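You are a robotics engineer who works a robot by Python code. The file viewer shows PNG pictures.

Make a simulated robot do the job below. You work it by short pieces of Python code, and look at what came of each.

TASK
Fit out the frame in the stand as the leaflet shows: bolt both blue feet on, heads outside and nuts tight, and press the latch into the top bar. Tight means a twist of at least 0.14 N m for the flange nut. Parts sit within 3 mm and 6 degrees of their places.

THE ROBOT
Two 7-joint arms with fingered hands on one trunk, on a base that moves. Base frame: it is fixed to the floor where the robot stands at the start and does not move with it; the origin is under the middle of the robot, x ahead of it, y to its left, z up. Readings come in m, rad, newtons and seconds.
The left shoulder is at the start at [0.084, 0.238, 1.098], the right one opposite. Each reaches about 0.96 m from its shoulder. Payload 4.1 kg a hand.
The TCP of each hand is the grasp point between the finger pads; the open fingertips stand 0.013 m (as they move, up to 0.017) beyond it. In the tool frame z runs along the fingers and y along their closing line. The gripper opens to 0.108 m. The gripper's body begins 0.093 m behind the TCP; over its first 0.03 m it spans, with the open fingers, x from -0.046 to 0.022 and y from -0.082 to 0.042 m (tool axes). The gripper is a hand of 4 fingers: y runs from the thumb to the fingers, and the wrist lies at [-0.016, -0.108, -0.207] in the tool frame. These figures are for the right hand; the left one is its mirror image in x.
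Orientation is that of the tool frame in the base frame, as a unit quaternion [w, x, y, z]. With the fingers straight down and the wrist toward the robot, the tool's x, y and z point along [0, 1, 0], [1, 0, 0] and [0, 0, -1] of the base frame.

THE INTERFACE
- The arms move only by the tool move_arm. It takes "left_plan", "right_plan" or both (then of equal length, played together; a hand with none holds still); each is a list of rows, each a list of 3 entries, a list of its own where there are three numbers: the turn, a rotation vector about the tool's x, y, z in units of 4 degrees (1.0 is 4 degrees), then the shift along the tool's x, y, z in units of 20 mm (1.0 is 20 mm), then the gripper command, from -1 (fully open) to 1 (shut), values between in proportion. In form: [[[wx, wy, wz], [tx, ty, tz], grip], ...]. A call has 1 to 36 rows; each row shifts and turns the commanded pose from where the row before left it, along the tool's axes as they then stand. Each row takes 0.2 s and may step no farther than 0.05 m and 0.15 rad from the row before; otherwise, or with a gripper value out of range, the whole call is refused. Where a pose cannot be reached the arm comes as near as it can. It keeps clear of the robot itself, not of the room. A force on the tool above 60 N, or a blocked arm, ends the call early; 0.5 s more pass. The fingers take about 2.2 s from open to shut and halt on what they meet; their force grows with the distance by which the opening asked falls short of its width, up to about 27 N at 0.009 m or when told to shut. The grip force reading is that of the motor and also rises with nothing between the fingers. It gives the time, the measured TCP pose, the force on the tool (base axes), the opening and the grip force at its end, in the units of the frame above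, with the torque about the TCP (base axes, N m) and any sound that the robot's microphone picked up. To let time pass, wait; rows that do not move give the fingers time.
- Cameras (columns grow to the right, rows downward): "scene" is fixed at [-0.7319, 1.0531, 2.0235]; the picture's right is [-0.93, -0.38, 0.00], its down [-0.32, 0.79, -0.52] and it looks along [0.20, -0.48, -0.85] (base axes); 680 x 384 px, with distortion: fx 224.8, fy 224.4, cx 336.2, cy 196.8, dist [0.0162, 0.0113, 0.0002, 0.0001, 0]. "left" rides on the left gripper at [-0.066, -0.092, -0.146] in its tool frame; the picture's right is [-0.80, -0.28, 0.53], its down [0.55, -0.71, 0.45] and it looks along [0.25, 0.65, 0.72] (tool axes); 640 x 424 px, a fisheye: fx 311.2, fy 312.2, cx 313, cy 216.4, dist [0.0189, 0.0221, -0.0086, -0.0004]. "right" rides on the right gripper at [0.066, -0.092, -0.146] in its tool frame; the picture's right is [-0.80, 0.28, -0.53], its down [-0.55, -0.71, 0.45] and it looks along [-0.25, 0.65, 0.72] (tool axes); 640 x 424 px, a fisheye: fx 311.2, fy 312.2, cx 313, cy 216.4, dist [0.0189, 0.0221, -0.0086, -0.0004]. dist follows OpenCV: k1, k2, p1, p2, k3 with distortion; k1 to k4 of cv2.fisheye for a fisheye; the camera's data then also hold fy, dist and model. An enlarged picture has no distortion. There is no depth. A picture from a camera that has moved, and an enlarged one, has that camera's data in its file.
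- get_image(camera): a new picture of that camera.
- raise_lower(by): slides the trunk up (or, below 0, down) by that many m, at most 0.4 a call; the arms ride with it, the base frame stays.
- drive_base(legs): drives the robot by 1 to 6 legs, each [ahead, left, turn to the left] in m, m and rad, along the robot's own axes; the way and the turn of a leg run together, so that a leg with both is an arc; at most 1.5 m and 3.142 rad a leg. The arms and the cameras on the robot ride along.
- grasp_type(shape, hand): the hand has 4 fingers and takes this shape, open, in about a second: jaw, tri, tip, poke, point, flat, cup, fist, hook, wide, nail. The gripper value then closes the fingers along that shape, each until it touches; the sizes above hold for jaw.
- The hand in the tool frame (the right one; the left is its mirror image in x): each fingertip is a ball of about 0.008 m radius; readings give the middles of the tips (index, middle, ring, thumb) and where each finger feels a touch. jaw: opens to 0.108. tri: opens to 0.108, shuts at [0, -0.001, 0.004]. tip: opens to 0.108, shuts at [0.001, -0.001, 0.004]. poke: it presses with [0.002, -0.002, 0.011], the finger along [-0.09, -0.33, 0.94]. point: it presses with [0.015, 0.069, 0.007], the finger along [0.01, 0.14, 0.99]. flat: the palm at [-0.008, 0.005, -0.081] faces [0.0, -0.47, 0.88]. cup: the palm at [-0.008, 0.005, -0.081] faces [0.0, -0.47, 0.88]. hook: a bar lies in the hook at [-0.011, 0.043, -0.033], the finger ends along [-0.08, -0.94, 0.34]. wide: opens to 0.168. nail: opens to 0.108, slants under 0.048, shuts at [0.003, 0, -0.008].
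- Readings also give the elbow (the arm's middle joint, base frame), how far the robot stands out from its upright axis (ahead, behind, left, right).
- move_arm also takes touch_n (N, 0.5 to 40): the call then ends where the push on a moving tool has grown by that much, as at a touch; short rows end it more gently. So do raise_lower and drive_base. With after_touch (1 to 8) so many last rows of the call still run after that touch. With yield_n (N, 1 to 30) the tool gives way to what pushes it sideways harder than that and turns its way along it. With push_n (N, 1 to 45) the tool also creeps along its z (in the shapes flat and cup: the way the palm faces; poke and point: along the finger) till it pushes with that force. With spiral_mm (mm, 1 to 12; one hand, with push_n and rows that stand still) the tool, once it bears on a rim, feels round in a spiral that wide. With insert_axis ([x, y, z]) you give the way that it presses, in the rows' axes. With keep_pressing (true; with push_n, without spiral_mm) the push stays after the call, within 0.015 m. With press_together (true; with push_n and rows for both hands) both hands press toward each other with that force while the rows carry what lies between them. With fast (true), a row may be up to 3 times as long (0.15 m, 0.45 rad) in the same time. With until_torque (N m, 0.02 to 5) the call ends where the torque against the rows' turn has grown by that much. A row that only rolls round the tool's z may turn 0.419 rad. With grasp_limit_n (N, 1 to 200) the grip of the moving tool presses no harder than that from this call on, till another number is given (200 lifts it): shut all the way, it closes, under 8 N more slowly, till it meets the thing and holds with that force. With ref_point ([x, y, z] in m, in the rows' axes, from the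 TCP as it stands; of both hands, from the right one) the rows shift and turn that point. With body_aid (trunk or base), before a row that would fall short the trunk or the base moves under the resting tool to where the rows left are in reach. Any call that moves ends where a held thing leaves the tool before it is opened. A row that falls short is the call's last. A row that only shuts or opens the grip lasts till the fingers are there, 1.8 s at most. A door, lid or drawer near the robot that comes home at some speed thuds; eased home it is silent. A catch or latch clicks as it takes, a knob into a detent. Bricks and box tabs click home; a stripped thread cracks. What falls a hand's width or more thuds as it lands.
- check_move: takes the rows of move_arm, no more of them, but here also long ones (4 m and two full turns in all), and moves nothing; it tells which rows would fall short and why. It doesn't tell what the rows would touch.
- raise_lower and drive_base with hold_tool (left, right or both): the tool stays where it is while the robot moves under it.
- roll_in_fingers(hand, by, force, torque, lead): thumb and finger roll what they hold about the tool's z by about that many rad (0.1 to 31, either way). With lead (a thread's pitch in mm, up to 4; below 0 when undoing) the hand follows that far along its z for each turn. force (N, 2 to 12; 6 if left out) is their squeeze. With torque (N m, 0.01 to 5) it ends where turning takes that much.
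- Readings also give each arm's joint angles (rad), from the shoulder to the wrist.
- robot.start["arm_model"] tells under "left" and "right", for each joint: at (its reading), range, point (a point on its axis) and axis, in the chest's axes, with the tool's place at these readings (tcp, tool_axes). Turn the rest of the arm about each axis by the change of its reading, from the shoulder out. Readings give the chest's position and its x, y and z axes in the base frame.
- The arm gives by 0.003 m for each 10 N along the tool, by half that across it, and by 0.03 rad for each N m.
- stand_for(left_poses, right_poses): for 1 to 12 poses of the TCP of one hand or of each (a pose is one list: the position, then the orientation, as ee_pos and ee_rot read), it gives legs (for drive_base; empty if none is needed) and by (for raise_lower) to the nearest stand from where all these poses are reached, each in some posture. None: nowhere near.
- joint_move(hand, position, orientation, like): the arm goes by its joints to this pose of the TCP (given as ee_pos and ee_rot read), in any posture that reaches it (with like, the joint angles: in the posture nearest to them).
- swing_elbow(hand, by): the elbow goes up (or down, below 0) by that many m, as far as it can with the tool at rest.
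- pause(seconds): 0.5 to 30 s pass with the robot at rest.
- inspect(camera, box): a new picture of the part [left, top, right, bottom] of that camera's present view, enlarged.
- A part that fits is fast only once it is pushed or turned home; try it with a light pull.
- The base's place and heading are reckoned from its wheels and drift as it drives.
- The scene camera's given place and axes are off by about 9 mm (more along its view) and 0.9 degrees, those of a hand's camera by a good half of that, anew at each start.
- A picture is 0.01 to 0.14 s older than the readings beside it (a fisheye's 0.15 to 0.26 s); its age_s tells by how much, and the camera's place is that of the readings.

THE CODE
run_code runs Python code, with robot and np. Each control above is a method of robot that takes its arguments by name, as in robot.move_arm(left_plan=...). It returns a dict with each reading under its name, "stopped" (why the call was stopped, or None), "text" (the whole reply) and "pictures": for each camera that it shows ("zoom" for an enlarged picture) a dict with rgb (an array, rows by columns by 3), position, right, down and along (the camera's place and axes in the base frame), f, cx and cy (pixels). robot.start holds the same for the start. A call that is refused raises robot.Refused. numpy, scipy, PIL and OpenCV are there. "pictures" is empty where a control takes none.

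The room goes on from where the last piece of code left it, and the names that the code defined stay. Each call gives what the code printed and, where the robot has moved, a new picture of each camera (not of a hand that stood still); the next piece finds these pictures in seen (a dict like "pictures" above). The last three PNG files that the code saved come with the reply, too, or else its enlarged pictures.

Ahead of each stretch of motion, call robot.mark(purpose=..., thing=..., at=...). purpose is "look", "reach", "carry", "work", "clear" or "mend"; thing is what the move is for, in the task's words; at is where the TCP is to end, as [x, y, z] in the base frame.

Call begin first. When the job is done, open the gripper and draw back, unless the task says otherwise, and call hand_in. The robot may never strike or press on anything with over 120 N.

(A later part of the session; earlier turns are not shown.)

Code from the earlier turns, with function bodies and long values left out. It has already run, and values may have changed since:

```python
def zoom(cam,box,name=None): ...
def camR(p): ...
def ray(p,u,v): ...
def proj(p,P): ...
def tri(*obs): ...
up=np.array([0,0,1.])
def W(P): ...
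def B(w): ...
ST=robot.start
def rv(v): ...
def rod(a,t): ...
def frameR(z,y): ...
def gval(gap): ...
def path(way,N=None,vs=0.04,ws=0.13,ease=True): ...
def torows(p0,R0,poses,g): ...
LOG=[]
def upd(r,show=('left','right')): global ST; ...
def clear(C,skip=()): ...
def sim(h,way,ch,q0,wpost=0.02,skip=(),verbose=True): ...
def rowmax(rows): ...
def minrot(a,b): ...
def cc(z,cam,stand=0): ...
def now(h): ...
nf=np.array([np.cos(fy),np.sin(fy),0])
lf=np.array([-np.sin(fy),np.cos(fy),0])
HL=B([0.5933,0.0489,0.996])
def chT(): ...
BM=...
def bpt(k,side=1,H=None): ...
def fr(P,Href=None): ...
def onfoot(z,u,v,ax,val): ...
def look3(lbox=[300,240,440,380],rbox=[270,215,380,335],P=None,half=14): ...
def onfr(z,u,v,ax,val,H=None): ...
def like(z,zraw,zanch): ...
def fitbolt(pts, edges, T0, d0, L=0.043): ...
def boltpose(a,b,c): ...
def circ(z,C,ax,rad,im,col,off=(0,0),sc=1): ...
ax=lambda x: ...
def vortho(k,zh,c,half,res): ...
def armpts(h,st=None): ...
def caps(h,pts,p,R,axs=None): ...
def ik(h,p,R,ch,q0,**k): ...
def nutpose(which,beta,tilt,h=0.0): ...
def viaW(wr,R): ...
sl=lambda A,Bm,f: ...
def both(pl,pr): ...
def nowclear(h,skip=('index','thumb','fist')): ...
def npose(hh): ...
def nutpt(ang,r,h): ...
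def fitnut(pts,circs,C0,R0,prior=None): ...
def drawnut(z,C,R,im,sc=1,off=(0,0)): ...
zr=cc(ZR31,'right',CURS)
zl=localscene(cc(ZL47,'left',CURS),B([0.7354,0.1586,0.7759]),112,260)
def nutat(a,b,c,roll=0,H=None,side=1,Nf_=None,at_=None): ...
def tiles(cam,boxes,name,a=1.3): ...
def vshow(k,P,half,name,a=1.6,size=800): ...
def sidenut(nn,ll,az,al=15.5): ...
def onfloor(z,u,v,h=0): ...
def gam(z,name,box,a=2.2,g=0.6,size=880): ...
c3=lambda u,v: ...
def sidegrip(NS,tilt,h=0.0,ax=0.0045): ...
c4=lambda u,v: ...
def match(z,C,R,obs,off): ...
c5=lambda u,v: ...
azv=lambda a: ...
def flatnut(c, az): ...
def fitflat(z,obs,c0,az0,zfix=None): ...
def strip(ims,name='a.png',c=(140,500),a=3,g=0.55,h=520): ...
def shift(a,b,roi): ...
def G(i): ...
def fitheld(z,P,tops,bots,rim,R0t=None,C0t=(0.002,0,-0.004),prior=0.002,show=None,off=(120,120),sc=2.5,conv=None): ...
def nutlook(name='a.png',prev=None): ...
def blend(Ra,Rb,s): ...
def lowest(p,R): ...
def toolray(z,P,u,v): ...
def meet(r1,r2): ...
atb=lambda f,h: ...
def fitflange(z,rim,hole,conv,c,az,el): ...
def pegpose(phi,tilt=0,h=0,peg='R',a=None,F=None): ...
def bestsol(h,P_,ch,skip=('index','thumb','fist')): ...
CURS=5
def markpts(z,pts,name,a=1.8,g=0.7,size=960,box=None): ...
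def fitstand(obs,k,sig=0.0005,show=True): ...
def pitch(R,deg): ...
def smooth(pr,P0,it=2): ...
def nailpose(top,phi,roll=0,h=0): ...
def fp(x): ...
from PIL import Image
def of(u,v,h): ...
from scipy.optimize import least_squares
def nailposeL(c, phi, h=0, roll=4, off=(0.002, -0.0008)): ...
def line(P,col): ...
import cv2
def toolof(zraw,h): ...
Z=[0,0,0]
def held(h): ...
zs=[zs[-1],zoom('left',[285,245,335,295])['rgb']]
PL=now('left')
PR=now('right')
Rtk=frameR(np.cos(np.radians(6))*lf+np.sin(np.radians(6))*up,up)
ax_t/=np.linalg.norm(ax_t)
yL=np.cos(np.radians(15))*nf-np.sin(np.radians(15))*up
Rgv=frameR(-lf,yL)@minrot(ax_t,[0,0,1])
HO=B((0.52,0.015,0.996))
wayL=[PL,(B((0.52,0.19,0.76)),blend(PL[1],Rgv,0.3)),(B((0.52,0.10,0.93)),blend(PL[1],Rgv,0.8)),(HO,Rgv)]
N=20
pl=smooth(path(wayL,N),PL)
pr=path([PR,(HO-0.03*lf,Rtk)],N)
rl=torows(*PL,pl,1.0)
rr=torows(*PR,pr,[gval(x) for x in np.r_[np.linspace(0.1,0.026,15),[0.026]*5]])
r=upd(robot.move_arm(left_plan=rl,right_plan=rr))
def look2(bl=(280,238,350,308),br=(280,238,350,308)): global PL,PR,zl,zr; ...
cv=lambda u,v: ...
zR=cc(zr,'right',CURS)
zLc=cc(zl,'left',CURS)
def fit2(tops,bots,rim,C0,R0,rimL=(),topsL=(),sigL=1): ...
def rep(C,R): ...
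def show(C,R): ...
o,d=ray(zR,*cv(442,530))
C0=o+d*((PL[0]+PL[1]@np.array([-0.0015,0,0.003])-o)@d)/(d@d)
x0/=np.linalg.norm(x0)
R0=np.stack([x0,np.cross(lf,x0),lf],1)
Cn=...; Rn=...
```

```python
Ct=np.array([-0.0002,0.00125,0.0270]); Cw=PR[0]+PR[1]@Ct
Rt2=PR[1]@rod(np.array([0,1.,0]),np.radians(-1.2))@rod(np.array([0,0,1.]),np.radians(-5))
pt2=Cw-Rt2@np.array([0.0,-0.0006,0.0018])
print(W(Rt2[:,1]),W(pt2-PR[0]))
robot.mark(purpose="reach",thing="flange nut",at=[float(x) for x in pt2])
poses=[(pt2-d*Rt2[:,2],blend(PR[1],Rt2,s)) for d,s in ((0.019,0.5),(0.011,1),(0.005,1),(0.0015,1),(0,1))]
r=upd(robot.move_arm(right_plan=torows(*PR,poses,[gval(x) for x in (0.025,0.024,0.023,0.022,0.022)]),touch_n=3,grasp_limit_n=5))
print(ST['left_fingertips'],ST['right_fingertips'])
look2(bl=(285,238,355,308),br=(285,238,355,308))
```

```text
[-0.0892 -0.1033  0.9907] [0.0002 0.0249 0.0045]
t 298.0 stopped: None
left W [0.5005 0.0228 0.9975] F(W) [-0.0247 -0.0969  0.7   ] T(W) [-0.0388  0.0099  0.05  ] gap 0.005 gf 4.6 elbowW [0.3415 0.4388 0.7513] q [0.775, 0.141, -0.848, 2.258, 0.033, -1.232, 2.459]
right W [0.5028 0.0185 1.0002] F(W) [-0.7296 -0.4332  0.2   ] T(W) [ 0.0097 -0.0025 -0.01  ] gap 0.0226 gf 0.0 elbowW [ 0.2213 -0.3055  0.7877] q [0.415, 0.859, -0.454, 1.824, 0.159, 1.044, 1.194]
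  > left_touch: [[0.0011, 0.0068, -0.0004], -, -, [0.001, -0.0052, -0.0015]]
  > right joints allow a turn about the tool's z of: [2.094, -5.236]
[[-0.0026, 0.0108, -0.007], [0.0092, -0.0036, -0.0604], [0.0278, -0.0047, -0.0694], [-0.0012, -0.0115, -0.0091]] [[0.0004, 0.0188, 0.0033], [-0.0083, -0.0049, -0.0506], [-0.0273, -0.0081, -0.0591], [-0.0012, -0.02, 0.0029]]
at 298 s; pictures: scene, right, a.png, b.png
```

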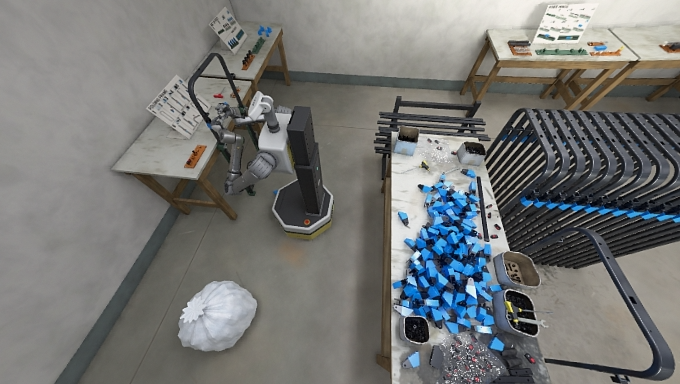

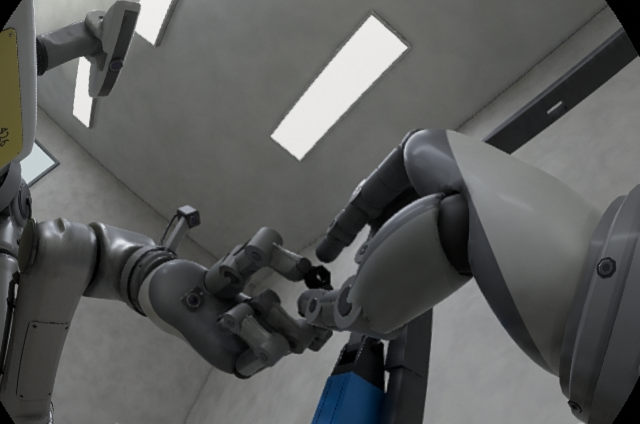

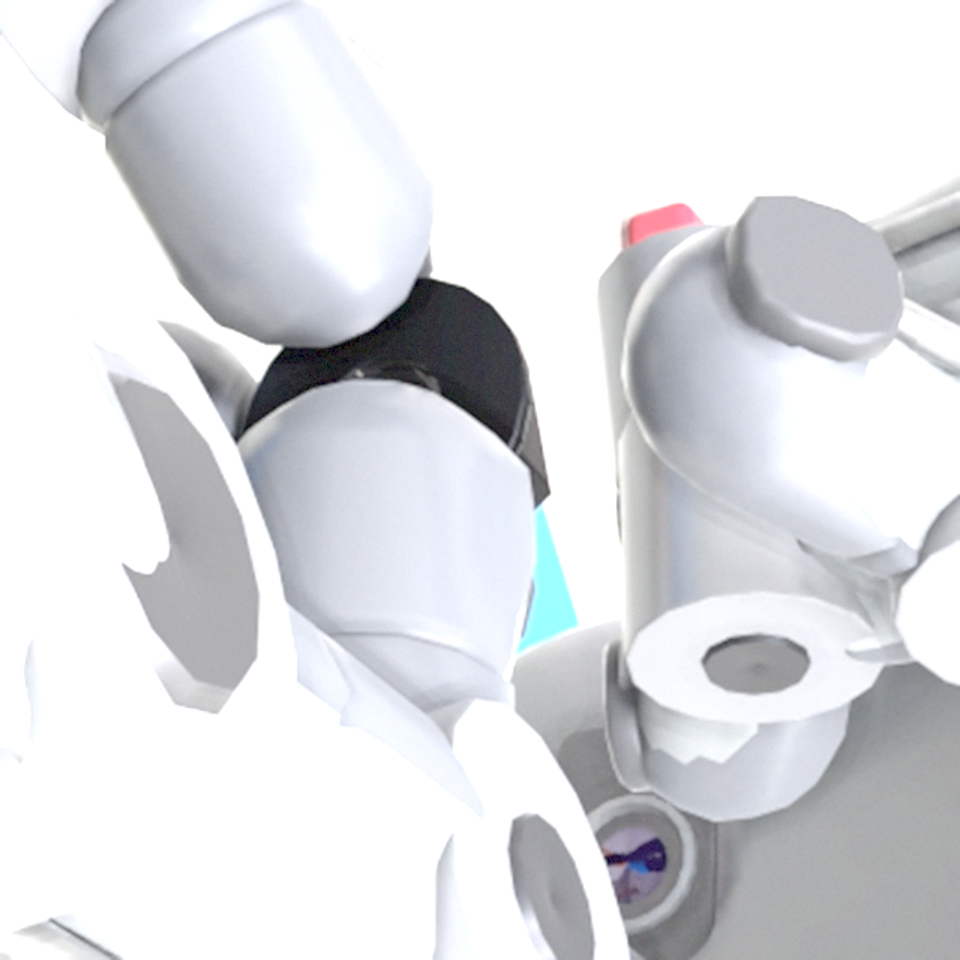

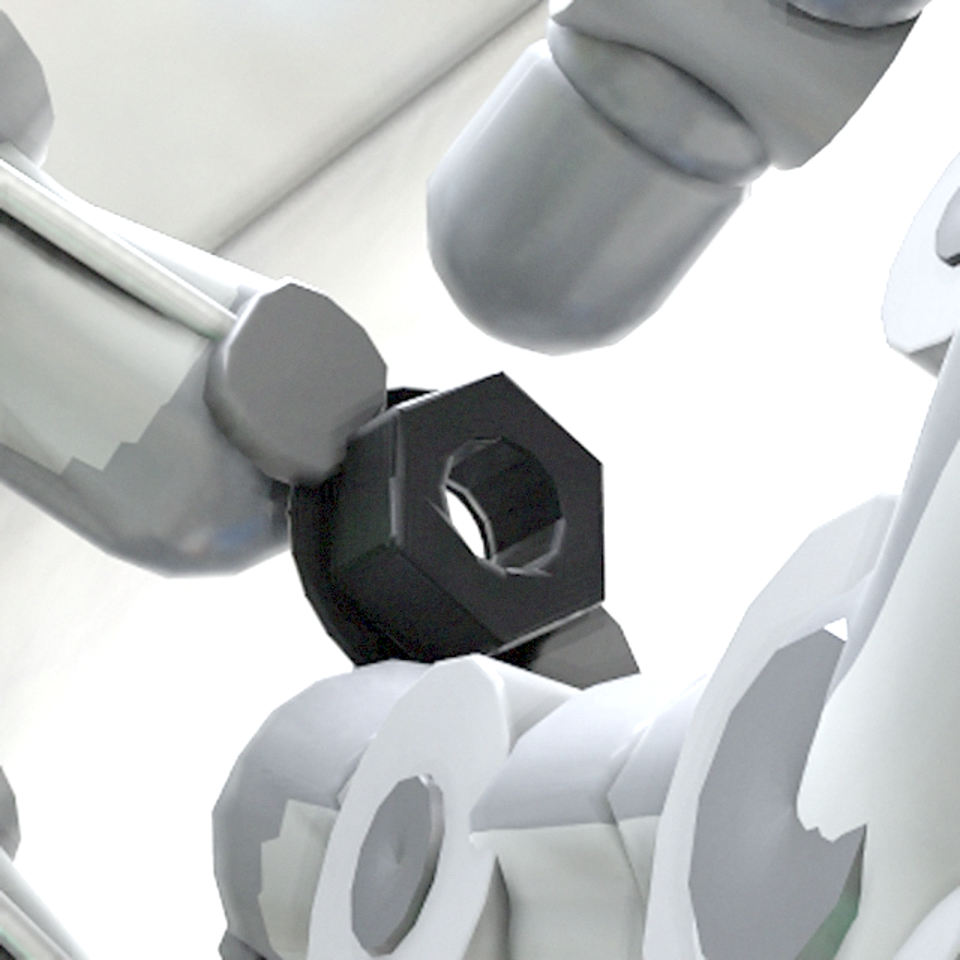

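```python
zR0=zR; PR0=None
zR=cc(zr,'right',CURS); zLc=cc(zl,'left',CURS)
Cn,Rn=fit2([(501,372),(603,464),(604,599),(502,646),(396,545),(398,409)],[(342,583)],[(290,500),(305,590),(355,665),(395,387)],Cn,Rn)
rep(Cn,Rn); show(Cn,Rn)
print('right cam seen from left',(proj(zLc,[zR['position']])+0.5)*1.5)
print('two-view hex corner', W(tri((zR,*cv(501,372)),(zLc,*cv(549,493)))[0] if isinstance(tri((zR,*cv(501,372)),(zLc,*cv(549,493))),tuple) else tri((zR,*cv(501,372)),(zLc,*cv(549,493)))))
```

```text
res [-0.1 -0.1  0.1 -0.1  0.2 -0.2  0.4 -0.  -0.1  0.1 -0.2  0.3  0.3  0.3 -0.5 -0.1  0.1 -0.1 -2.2  1.  -0.9  1.1  1.2  1.3  0.4  0.3 -0.9 -0.1  0.  -0.   0. ]
R hex end [ 1.1 -0.4  0. ] flange [ 1.1 -0.6  6.8] axis [ 0.008 -0.018  1.   ] corner az 12.2
L hex end [-3.1 -1.3  5.8] flange [-4.  -0.7 -1. ] axis [-0.134  0.086 -0.987] corner az 37.6
W axis [0.021 0.996 0.082] hex end [0.5184 0.0099 1.0009]
right cam seen from left [[  90.8335 2282.7856]]
two-view hex corner [0.5155 0.0093 1.006 ]
at 298 s; pictures: a.png, b.png
```

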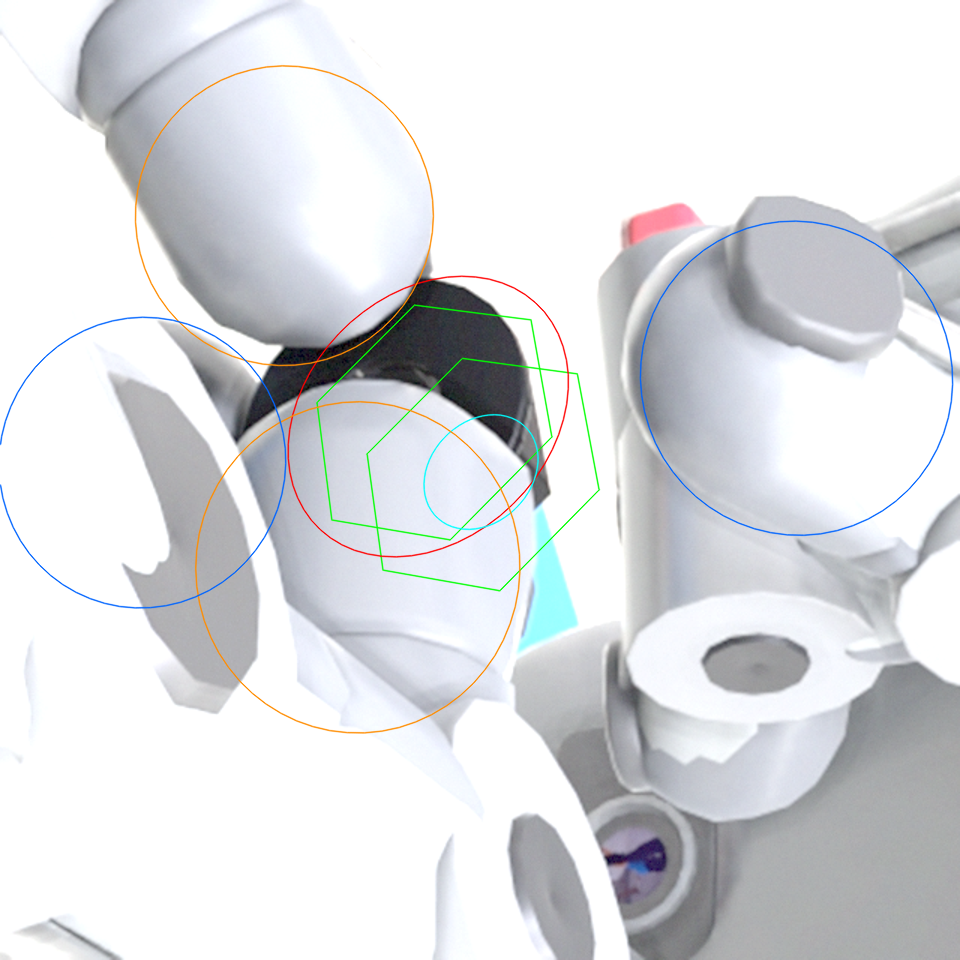

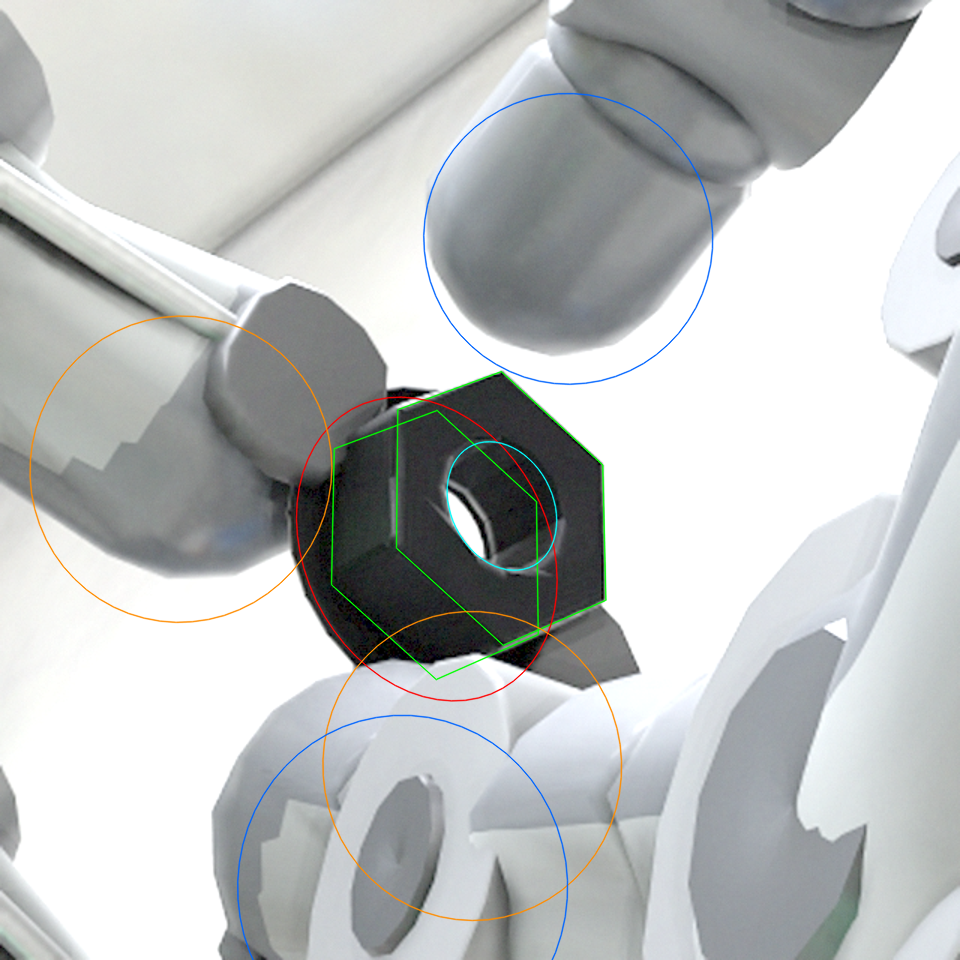

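```python
def joint(Cn,Rn,tops,bots,rim,rimL,cornL,offR=(-5,-15),offL=(-20,0)):
    # offsets: where the right hand really shows against where it is drawn (960 px pictures)
    cR=lambda p:cv(p[0]-offR[0],p[1]-offR[1]); cL=lambda p:cv(p[0]-offL[0],p[1]-offL[1])
    pts=match(zR,Cn,Rn,[(*cv(*p),0) for p in tops]+[(*cv(*p),0.006) for p in bots],np.zeros(2))
    pts=[(z_,*cR(p),X) for (z_,u,v,X),p in zip(pts,list(tops)+list(bots))]
    pl_=match(zLc,Cn,Rn,[(*cL(p),0) for p in cornL],np.zeros(2))
    def f(x):
        R=rv(x[:3])@Rn; C=Cn+x[3:6]; r=[]
        for z_,u,v,X in pts+pl_:
            o,d=ray(z_,u,v); Y=C+R@(X*np.array([1+x[6],1+x[6],1]))-o; r+=list((Y-d*(Y@d))/(0.0002 if z_ is zR else 0.0004))
        for z_,c_,ps,h in ((zR,cR,rim,0.0063),(zLc,cL,rimL,0.0068)):
            for p in ps:
                o,d=ray(z_,*c_(p)); a=R[:,2]; q=C+h*a; X=o+d*((q-o)@a)/(d@a); r.append((np.linalg.norm(X-q)-0.0086)/0.0004)
        return np.r_[r,x[6]/0.02]
    s=least_squares(f,np.zeros(7),x_scale=1e-3); print('res',s.fun.round(1),'scale',s.x[6].round(3)); return Cn+s.x[3:6],rv(s.x[:3])@Rn
args=([(501,372),(603,464),(604,599),(502,646),(396,545),(398,409)],[(342,583)],[(290,500),(305,590),(355,665),(395,387)],[(243,425),(262,380),(283,350),(425,278),(465,287),(500,315),(522,355),(527,400),(508,445)],[(549,493)])
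for oR,oL in (((-5,-15),(-20,0)),((0,0),(0,0)),((-5,-25),(-20,0))):
    C,R=joint(Cn,Rn,*args,offR=oR,offL=oL); rep(C,R)
```

```text
res [-0.1  0.8 -0.9 -0.1  1.  -1.2  0.6  0.2 -0.5  0.4 -0.5  0.6  0.6 -0.  -0.1  0.   0.3 -0.4 -1.7  1.4 -1.5  0.2 -0.7  1.3  0.4  0.5  0.4  0.9  1.4  1.3  1.1
  0.1 -0.3 -0.8 -0.7 -0.5 -1.6 -0.5] scale -0.011
R hex end [ 0.9 -1.6 -0.8] flange [ 0.9 -2.1  6. ] axis [ 0.005 -0.064  0.998] corner az 12.9
L hex end [-1.9 -0.8  6.4] flange [-2.5 -0.1 -0.3] axis [-0.093  0.105 -0.99 ] corner az 36.7
W axis [0.028 0.999 0.037] hex end [0.5186 0.0093 0.9996]
res [-0.6  2.3 -2.6 -1.   3.1 -3.5  0.3  1.8 -2.4  1.2  0.1 -0.5  1.6  0.1 -0.5  0.5  0.8 -1.1 -1.8  2.3 -2.7  0.6 -2.   4.2  0.1  0.  -0.3  2.4  5.5  5.2  4.6
  0.4 -0.8 -2.1 -2.7 -2.9 -4.6 -0.1] scale -0.001
R hex end [ 1.2 -1.1 -0.3] flange [ 1.6 -1.9  6.5] axis [ 0.056 -0.111  0.992] corner az 12.8
L hex end [-2.4 -1.2  5.9] flange [-2.6 -0.7 -0.9] axis [-0.03   0.073 -0.997] corner az 37.2
W axis [-0.019  1.    -0.015] hex end [0.5183 0.0097 1.0002]
res [ 0.   0.3 -0.3  0.1  0.4 -0.6  0.6 -0.1 -0.   0.1 -0.5  0.7  0.3  0.  -0.1 -0.   0.2 -0.2 -1.7  1.1 -1.1 -0.  -0.3  0.4  0.5  0.6  0.6  0.4  0.3  0.2  0.2
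  0.1 -0.1 -0.4 -0.2  0.1 -1.  -0.8] scale -0.015
R hex end [ 0.8 -2.1 -0.9] flange [ 0.7 -2.4  5.9] axis [-0.008 -0.044  0.999] corner az 12.9
L hex end [-1.4 -0.5  6.5] flange [-2.2  0.2 -0.2] axis [-0.115  0.11  -0.987] corner az 36.6
W axis [0.039 0.998 0.057] hex end [0.5188 0.0092 0.9991]
at 298 s; pictures: none, as the robot has not moved
```

```python
Cw=PR[0]+PR[1]@np.array([0.00085,-0.0018,-0.00085])
Rt3=PR[1]@rod(np.array([0,0,1.]),np.radians(-6))
pt3=Cw-Rt3@np.array([-0.0001,-0.0006,0.0018])
r=upd(robot.move_arm(right_plan=torows(*PR,[(pt3,Rt3)]*3,[gval(0.021),gval(0.021),1.0]),grasp_limit_n=5))
print(ST['left_fingertips'],ST['right_fingertips'])
look2(bl=(285,238,355,308),br=(285,238,355,308))
def normals(h):
    for i in (0,3):
        t=LOG[-1].get(h+'_touch')
        if t and t[i] is not None:
            d=np.array(t[i])-np.array(ST[h+'_fingertips'][i]); print(h,i,(d*1000).round(1),'axial tilt',np.degrees(np.arctan2(d[2],abs(d[1]))).round(0),'side',np.degrees(np.arctan2(d[0],abs(d[1]))).round(0))
normals('right')
```

```text
t 299.9 stopped: None
left W [0.5003 0.0231 0.9976] F(W) [-1.1837  1.0241 -0.4   ] T(W) [-0.0194  0.0049  0.02  ] gap 0.0046 gf 4.9 elbowW [0.3415 0.4388 0.7513] q [0.775, 0.143, -0.846, 2.26, 0.033, -1.232, 2.459]
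right W [0.5018 0.0148 0.9989] F(W) [ 0.8949 -0.5377 -0.1   ] T(W) [ 0.0072 -0.0122  0.01  ] gap 0.0082 gf 4.9 elbowW [ 0.2309 -0.302   0.7898] q [0.435, 0.845, -0.449, 1.778, 0.122, 1.122, 1.136]
  > left_touch: [[-0.0013, 0.0076, -0.0016], -, -, [0.0002, -0.0062, -0.0013]]
  > right_touch: [[0.0019, 0.0055, 0.007], -, -, [0.0008, -0.0079, 0.0036]]
  > right joints allow a turn about the tool's z of: [2.094, -5.061]
[[-0.0038, 0.0093, -0.0078], [0.0092, -0.0036, -0.0604], [0.0278, -0.0047, -0.0694], [-0.0014, -0.0111, -0.0089]] [[0.001, 0.01, 0.0049], [-0.0091, -0.0039, -0.0564], [-0.0268, -0.0075, -0.0652], [-0.0004, -0.0135, 0.0034]]
right 0 [ 0.9 -4.5  2.1] axial tilt 25.0 side 11.0
right 3 [1.2 5.6 0.2] axial tilt 2.0 side 12.0
at 300 s; pictures: scene, right, a.png, b.png
```

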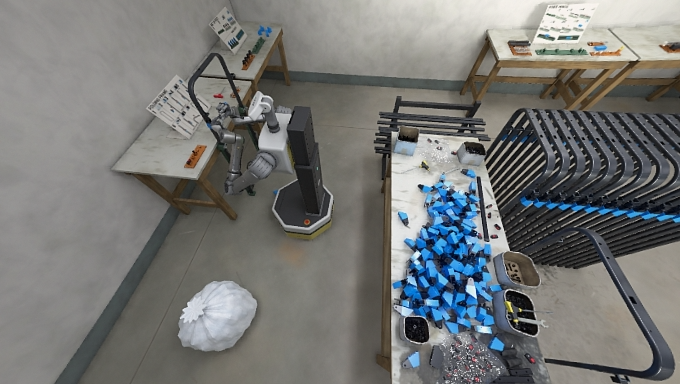

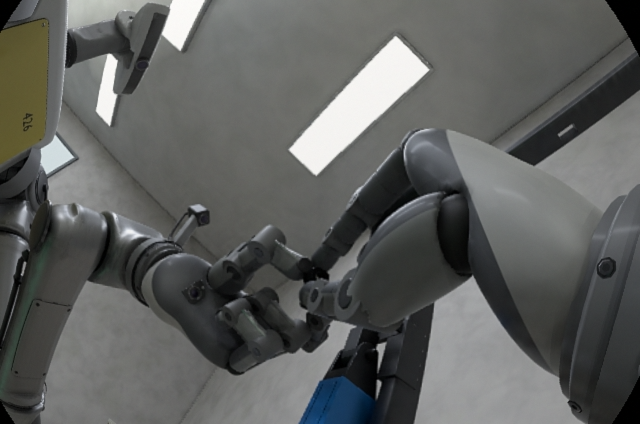

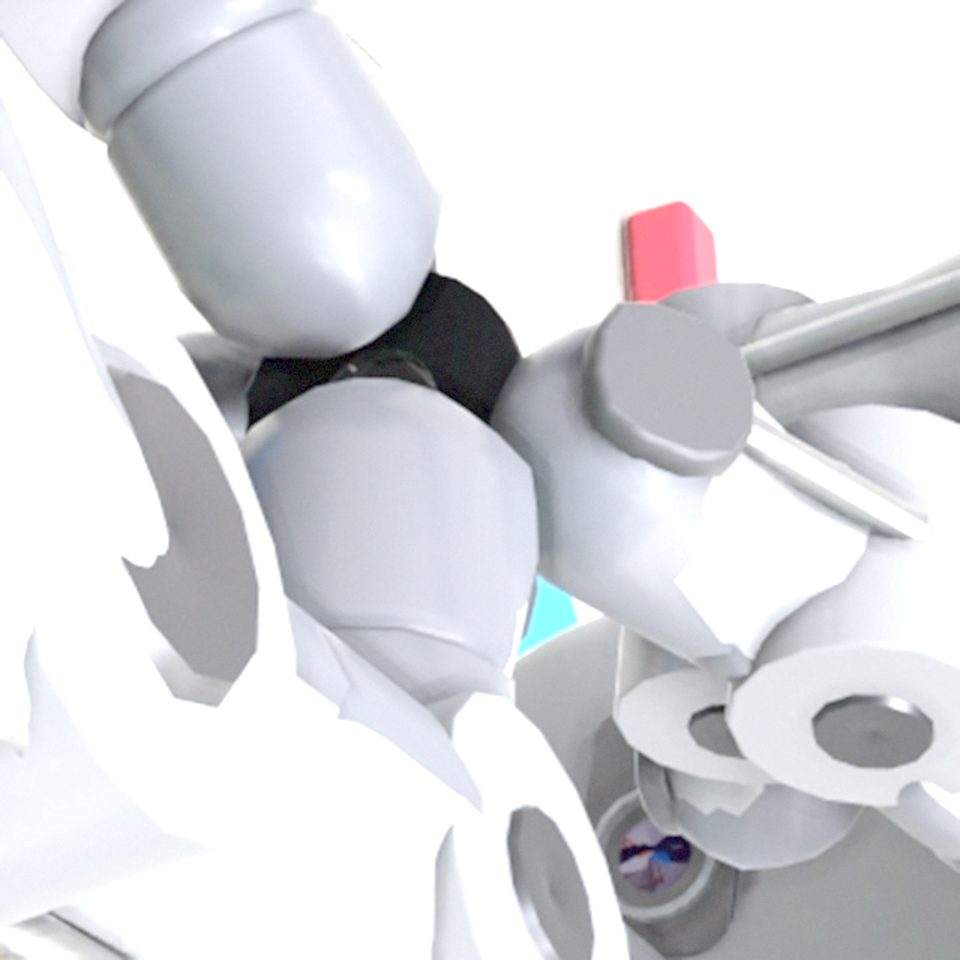

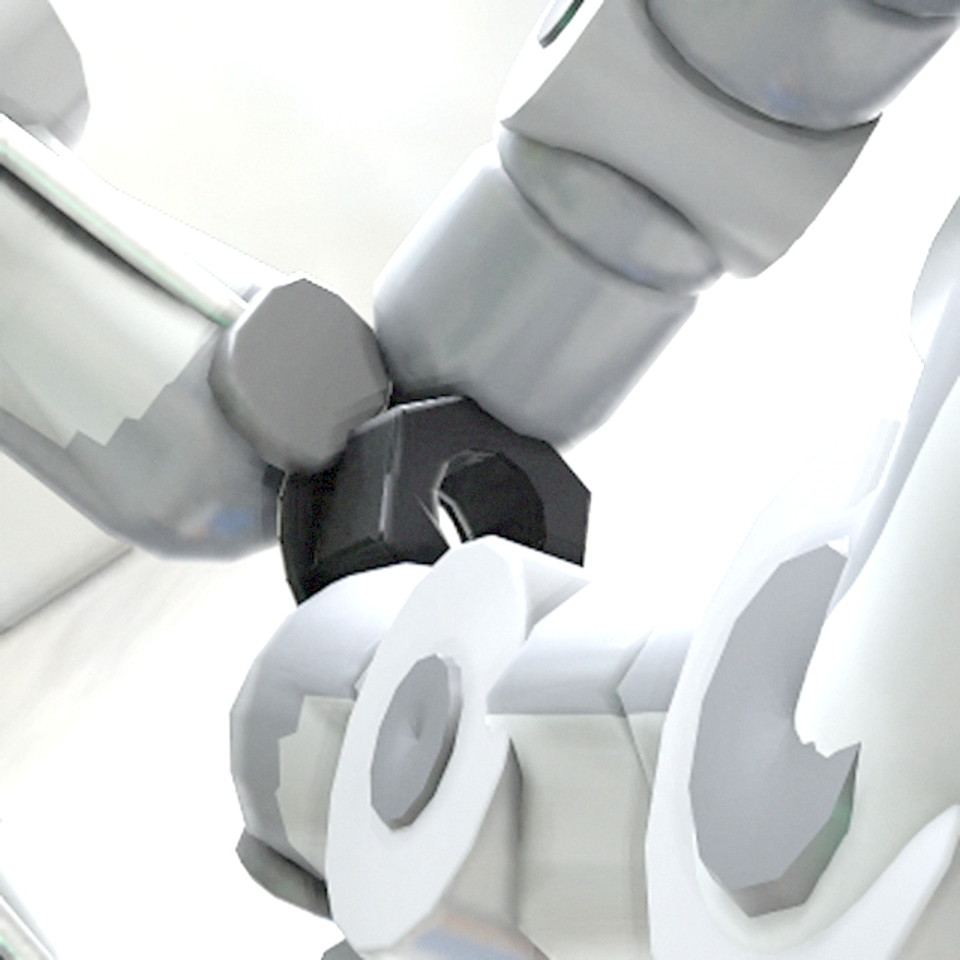

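```python
print(BM)
zb=zoom('left',[240,110,340,190]); gam(zb,'a.png',[0,0,640,640],a=3,g=0.55,size=1100)
zc=zoom('right',[325,290,435,400]); gam(zc,'b.png',[0,0,640,640],a=3,g=0.55,size=1100)
for z_,cam,nm in ((zb,'left','a.png'),(zc,'right','b.png')):
    z=cc(z_,cam,CURS); im=np.array(Image.open(nm)); sc=1100/640
    ax0=HL-0.0017*up
    circ(z,ax0+0.020*lf,lf,0.0065,im,(255,0,0),(0,0),sc); circ(z,ax0+0.012*lf,lf,0.0065,im,(255,0,0),(0,0),sc); circ(z,ax0-0.0208*lf,lf,0.004,im,(255,255,0),(0,0),sc)
    for k_ in BM:
        p=(proj(z,[bpt(k_)])[0]+0.5)*sc; cv2.circle(im,(int(p[0]),int(p[1])),3,(0,255,0),-1); cv2.putText(im,str(k_),(int(p[0])+4,int(p[1])),0,0.5,(0,200,0),1)
    Image.fromarray(im).save(nm)
```

```text
{'hole': (0, 8.15, 0), 'a': (-11.4, -0.9, 31.6), 'c': (16.3, -1.0, 31.6), 'b': (-11.6, -29.2, 31.6), 'ab': (-11.6, -0.9, 22.3), 'bb': (-11.6, -29.2, 22.3), 'db': (12.8, -29.2, 22.3), 'kb': (9.1, 7.9, 23.3), 'kf': (-9.1, 7.9, 23.1), 'sh': (33, -14, -5.1), 'lh': (33, -14.4, -34.4), 'stb': (36.6, -14.8, 35.3), 'stfi': (12.8, -31.9, 35.3), 'stfo': (12.7, -14.5, 35.4), 'sbfi': (12.8, -31.9, -14.4), 'holei': (0, -8.15, 0)}
at 300 s; pictures: a.png, b.png
```

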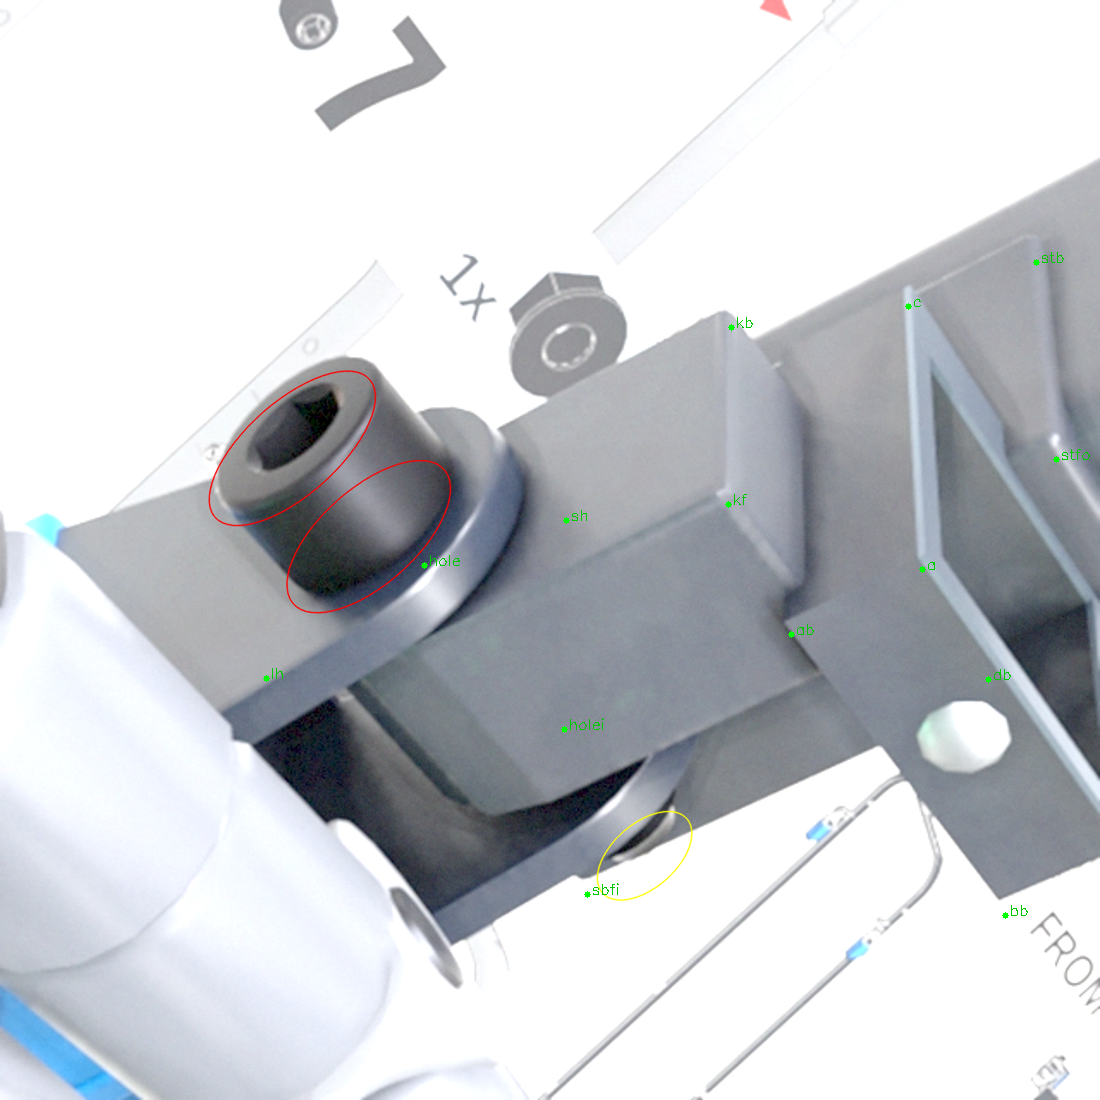

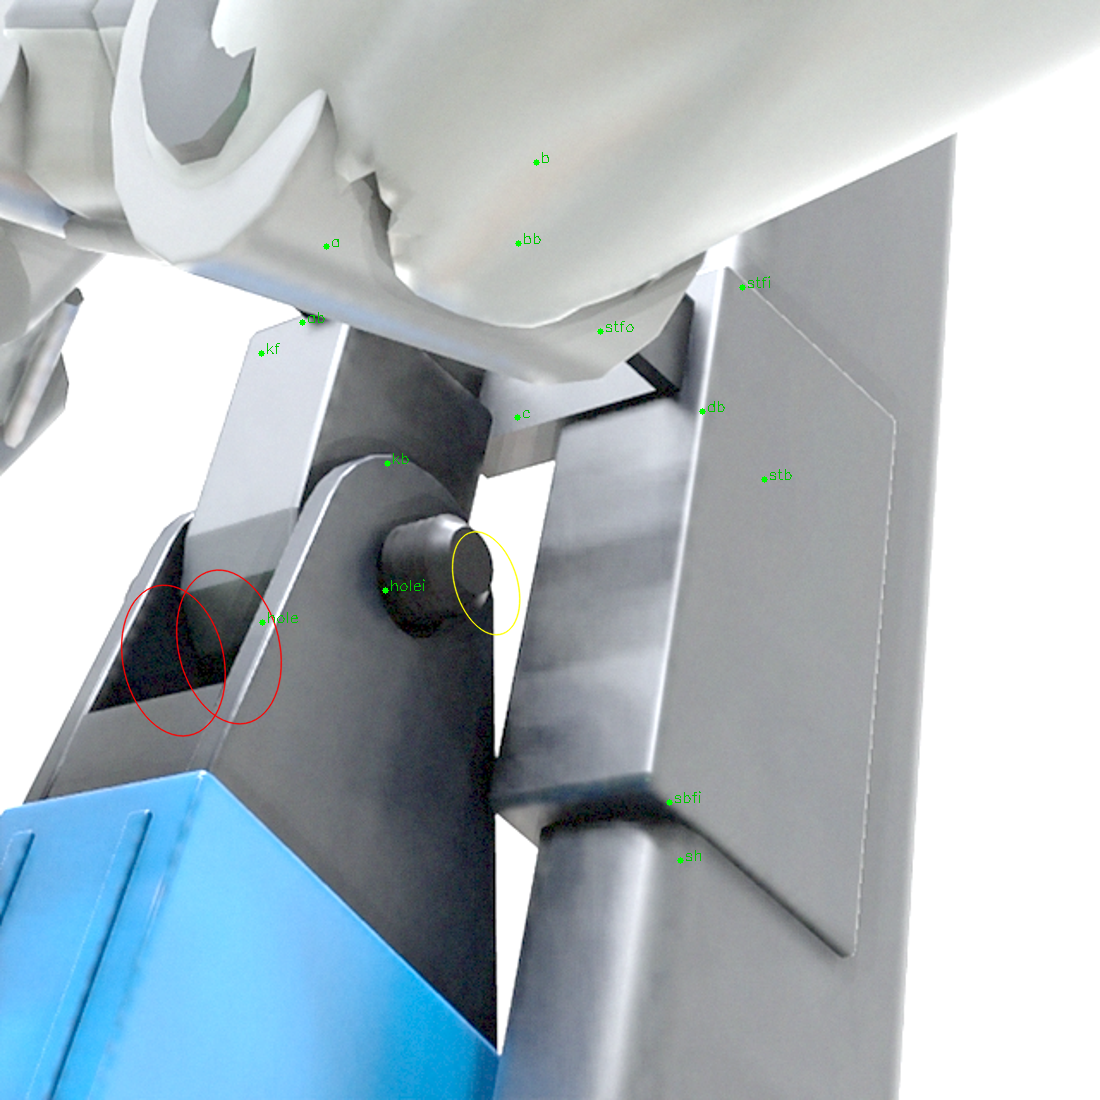

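```python
c11=lambda u,v:((u+0.5)*640/1100-0.5,(v+0.5)*640/1100-0.5)
def biasR(z,px=(-5,-18)):
    # the right camera shows its own hand this far (px at f=3581) from where it is drawn: turn the camera to match
    q=dict(z); w=np.array([px[1],-px[0],0])/3581.
    return q,w
zr_=cc(zr,'right',CURS)
wB=camR(zr_)@np.array([-18,5,0])/3581.      # rotation of the camera, base frame
wBt=PR[1].T@wB                                # in the tool frame
def ccR(zraw,P):
    q=cc(zraw,'right',CURS); Rm=rv(P[1]@wBt)
    for k_ in ('right','down','along'): q[k_]=Rm@q[k_]
    return q
X=PR[0]; print((proj(ccR(zr,PR),[X])-proj(zr_,[X]))*1.5)
zB_=cc(zb,'left',CURS); zC_=ccR(zc,PR)
obsL={'kb':(726,312),'kf':(722,491),'c':(909,287),'a':(924,555),'ab':(787,623),'bb':(998,899),'stb':(1033,238),'sbfi':(583,878)}
obsR={'stfi':(728,266),'sbfi':(653,778),'kf':(254,334),'db':(679,390)}
def f(x):
    r=[]
    for z_,ob in ((zB_,obsL),(zC_,obsR)):
        for k_,p in ob.items(): r+=list(proj(z_,[bpt(k_)+B(x*1e-3)])[0]-np.array(c11(*p)))
    return r
s=least_squares(f,np.zeros(3)); print(s.x,np.round(s.fun,1))
HL5=HL+B(s.x*1e-3)
for ll in (-20,-20.8,-21.6): print('tip',onfr(zC_,*c11(469,562),1,ll,HL5))
for ll in (19.5,20,21): print('head',onfr(zB_,*c11(297,432),1,ll,HL5))
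print('ear exit',onfr(zC_,*c11(415,578),1,-13.2,HL5))
```

```text
[[ -5.1232 -18.6939]]
[-0.198   1.307   0.5901] [ 1.2 -1.5  1.5 -2.4 -1.7  1.4 -2.2 -1.4  0.9 -3.   3.6  1.7  1.1  4.7  0.5  2.6 -1.9  2.3 -1.7  0.4 -3.5  0.9  3.1  1.8]
tip [  0.6028 -20.      -1.1303]
tip [ -0.0705 -20.8     -1.7412]
tip [ -0.7438 -21.6     -2.352 ]
head [ 0.027  19.5    -1.1744]
head [-0.9105 20.     -0.6885]
head [-2.7855 21.      0.2832]
ear exit [  0.9103 -13.2     -1.1163]
at 300 s; pictures: none, as the robot has not moved
```

```python
r=upd(robot.move_arm(right_plan=[[Z,Z,1.0]]*2,grasp_limit_n=2.5))
print(ST['left_fingertips'],ST['right_fingertips']); normals('right')
look2(bl=(285,238,355,308),br=(285,238,355,308))
```

```text
t 300.8 stopped: None
left W [0.5002 0.0231 0.9974] F(W) [-0.6232  1.6036  0.    ] T(W) [-0.0509  0.0027 -0.04  ] gap 0.0044 gf 5.0 elbowW [0.3415 0.4388 0.7513] q [0.773, 0.143, -0.848, 2.26, 0.033, -1.232, 2.459]
right W [0.5019 0.015  0.999 ] F(W) [ 1.4497 -1.1951  0.5   ] T(W) [ 0.0169 -0.0146  0.02  ] gap 0.0076 gf 2.6 elbowW [ 0.2309 -0.302   0.7898] q [0.436, 0.845, -0.449, 1.778, 0.122, 1.122, 1.136]
  > left_touch: [[-0.002, 0.0074, -0.0021], -, -, [-0.0004, -0.0058, -0.0006]]
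  > right_touch: [[0.0014, 0.0055, 0.0069], -, -, [0.0012, -0.0093, 0.0028]]
  > right joints allow a turn about the tool's z of: [2.094, -5.061]
[[-0.0049, 0.0077, -0.0078], [0.0092, -0.0036, -0.0604], [0.0278, -0.0047, -0.0694], [-0.0014, -0.0111, -0.0089]] [[0.001, 0.01, 0.0049], [-0.0088, -0.0045, -0.0576], [-0.0267, -0.0056, -0.067], [-0.0001, -0.0152, 0.0038]]
right 0 [ 0.4 -4.5  2. ] axial tilt 24.0 side 5.0
right 3 [ 1.3  5.9 -1. ] axial tilt -10.0 side 12.0
at 301 s; pictures: scene, a.png, b.png
```

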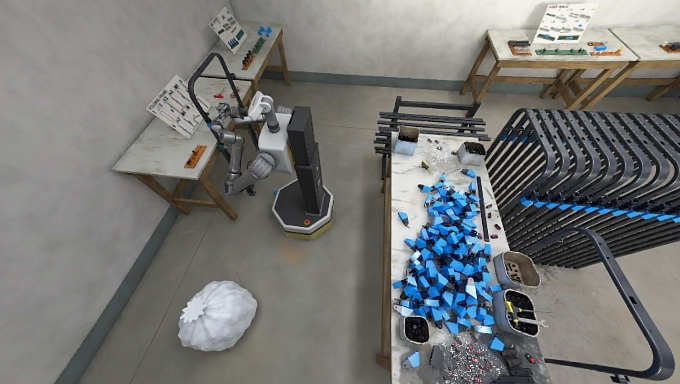

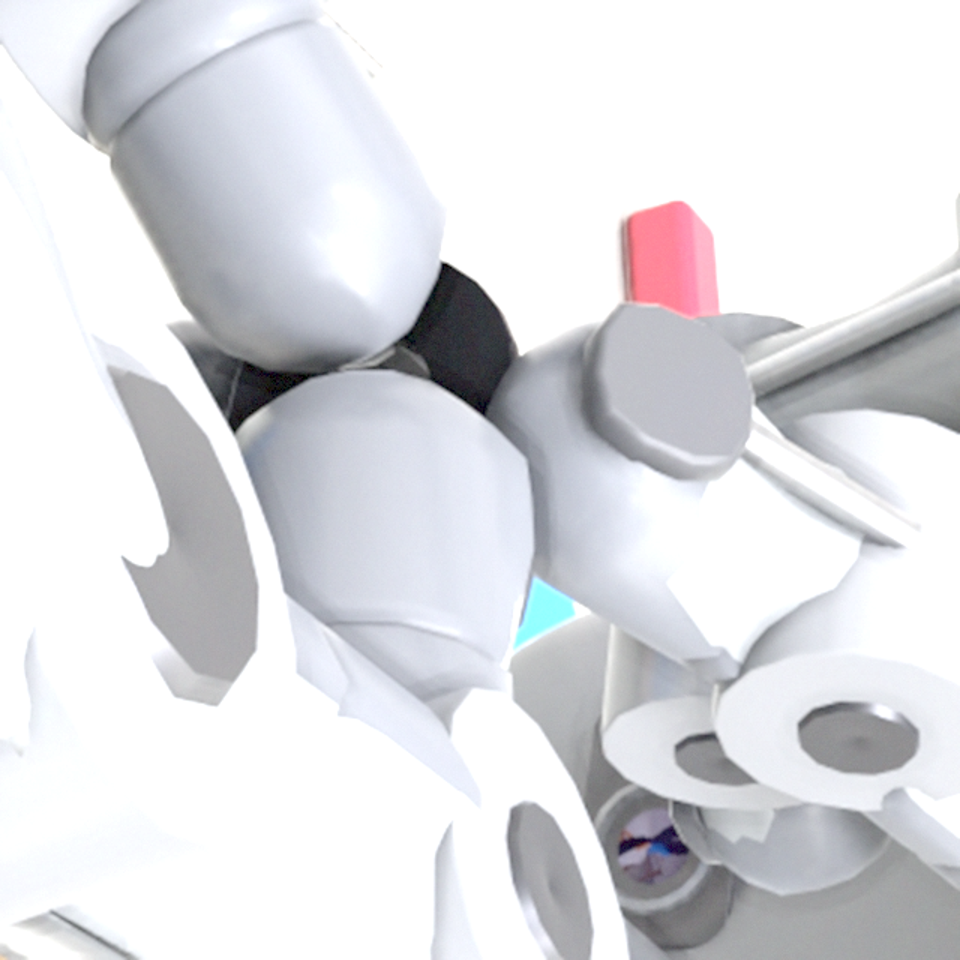

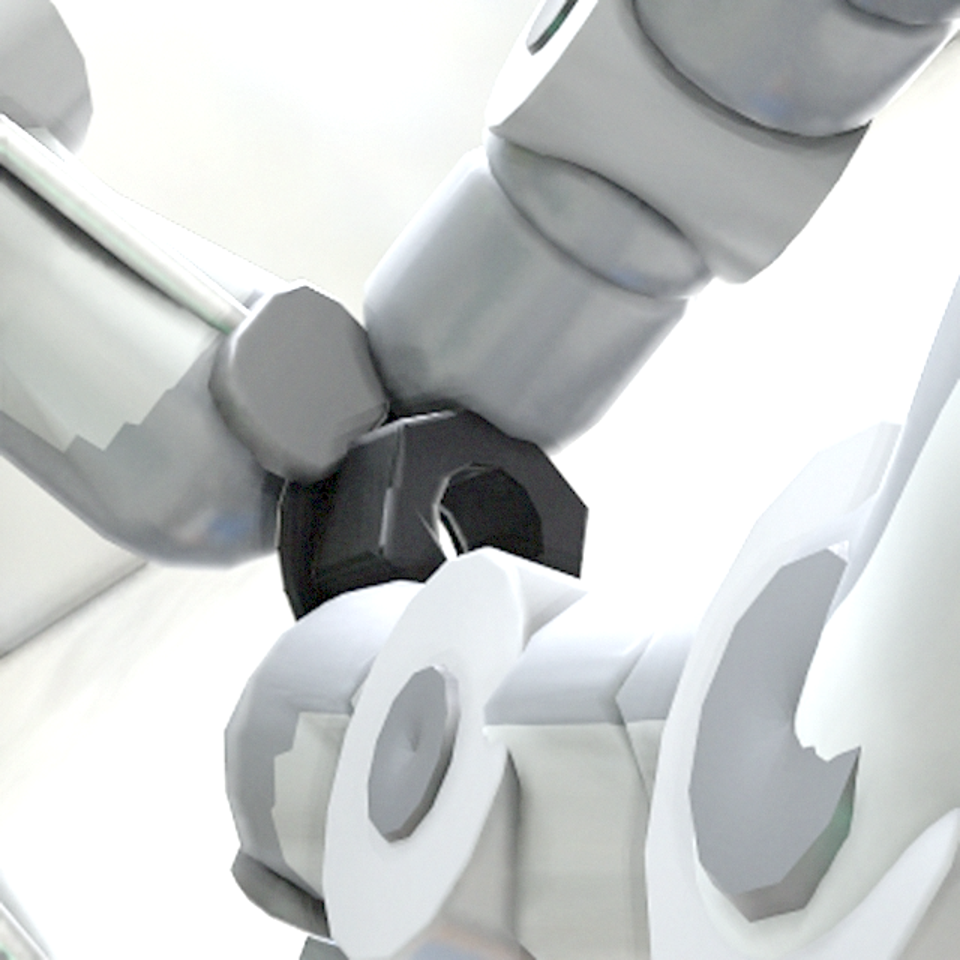

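```python
zR=cc(zr,'right',CURS); zLc=cc(zl,'left',CURS)
C0=PR[0]+PR[1]@np.array([0.001,-0.001,0.0015])
Cn2,Rn2=joint(C0,Rn,[(587,510),(381,553),(402,422)],[(315,582)],[(279,510),(283,570),(298,618)],[(441,262),(480,285),(508,325),(515,355),(238,375),(228,415)],[],offR=(-5,-18),offL=(-20,0))
rep(Cn2,Rn2)
```

```text
res [ 0.  -1.   1.1 -0.   0.1 -0.1 -0.1 -0.1  0.1 -0.9 -0.2  0.4  0.8  0.6  0.5 -0.4  0.1  0.4  0.5 -2.1 -1.9 -1. ] scale -0.019
R hex end [-0.7 -0.8  3.3] flange [-0.2 -0.5 10. ] axis [0.082 0.036 0.996] corner az 19.3
L hex end [-1.3  0.9  4.6] flange [-2.4  0.9 -2.1] axis [-0.157 -0.003 -0.988] corner az 37.4
W axis [-0.059  0.99   0.126] hex end [0.5196 0.0115 0.9986]
at 301 s; pictures: none, as the robot has not moved
```

```python
AXP=HL5+1e-3*(-0.1*nf-1.4*up)
def headpose(roll,depth=0.0045,A=None,side=1,h='left'):
    A=AXP if A is None else A
    y=np.cos(np.radians(roll))*nf+np.sin(np.radians(roll))*up
    sx=-1 if h=='left' else 1
    R=frameR(-side*lf,y)@rod(np.array([1.,0,0]),np.radians(-4.0))@rod(np.array([0,1.,0]),np.radians(2.0*sx))
    return A+side*(0.0196-depth)*lf-R@np.array([0.0015*sx,-0.0003,0.0005]),R
H0=headpose(-25)
wayL=[PL,(PL[0]+0.02*lf,PL[1]),(B((0.528,0.068,0.996)),blend(PL[1],H0[1],0.5)),(B((0.555,0.088,0.996)),H0[1]),(H0[0]+0.017*lf,H0[1]),H0]
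qL,oL=sim('left',wayL,chT(),ST['left_joint angles'],skip=('index','thumb','fist'))
q=qL
for a in range(0,121,20):
    q,e,pts=ik('left',*headpose(a),chT(),q,it=30,wpost=0.02); print(a,q.round(2),round(e,4),W(pts[3]).round(2),clear(caps('left',pts,*headpose(a)),('index','thumb','fist')))
def nutpose(dl,Ft,at_t,lean=3.0,roll=0,A=None,side=1):
    # flange face dl (m) from the bolt tip; the nut's axis leans up by 'lean' degrees
    A=AXP if A is None else A
    zz=np.cos(np.radians(lean))*side*lf+np.sin(np.radians(lean))*up
    R=frameR(zz,rod(lf,np.radians(roll))@up)@minrot(np.array(at_t)/np.linalg.norm(at_t),[0,0,1])
    return A-side*(0.0206+dl)*lf-R@np.array(Ft),R
T0=nutpose(0.003,(0.0002,-0.0008,0.0103),(0.03,-0.03,1),lean=3.5)
print(W(T0[0]),W(T0[1][:,2]),W(PR[0]),W(PR[1][:,2]))
qR,oR=sim('right',[PR,T0],chT(),ST['right_joint angles'],skip=('index','thumb'))
```

```text
left err 0.000 margin 0.17 q [ 0.83  0.32 -0.67  2.18  0.42 -1.15  2.46] elbow [0.39 0.49 0.78] (np.float64(0.044), 'palm', 'headL', [0.59, 0.07, 0.99])
0 [ 0.73  0.32 -0.74  2.11  0.11 -0.79  2.24] 0.0 [0.37 0.5  0.75] (np.float64(0.044), 'palm', 'headL')
20 [ 0.66  0.28 -0.73  1.99 -0.09 -0.44  2.06] 0.0 [0.34 0.5  0.73] (np.float64(0.043), 'palm', 'headL')
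40 [ 0.61  0.22 -0.68  1.84 -0.21 -0.07  1.85] 0.0 [0.33 0.48 0.72] (np.float64(0.043), 'palm', 'headL')
60 [ 0.63  0.18 -0.62  1.68 -0.23  0.29  1.6 ] 0.0 [0.33 0.46 0.72] (np.float64(0.044), 'palm', 'headL')
80 [ 0.71  0.19 -0.62  1.52 -0.21  0.61  1.34] 0.0 [0.36 0.46 0.74] (np.float64(0.044), 'palm', 'headL')
100 [ 0.82  0.22 -0.66  1.36 -0.18  0.91  1.1 ] 0.0 [0.39 0.46 0.77] (np.float64(0.031), 'wrist', 'table')
120 [ 0.94  0.26 -0.72  1.21 -0.19  1.16  0.86] 0.0 [0.42 0.46 0.81] (np.float64(0.027), 'wrist', 'latch')
[0.5926 0.0163 0.995 ] [0.0374 0.9952 0.0909] [0.5187 0.0082 0.9988] [0.0286 0.9939 0.1067]
right err 0.000 margin 0.80 q [ 0.57  0.81 -0.55  1.59  0.2   1.07  1.25] elbow [ 0.29 -0.29  0.8 ] (np.float64(0.032), 'fist', 'legL', [0.59, 0.02, 1.0])
at 301 s; pictures: none, as the robot has not moved
```

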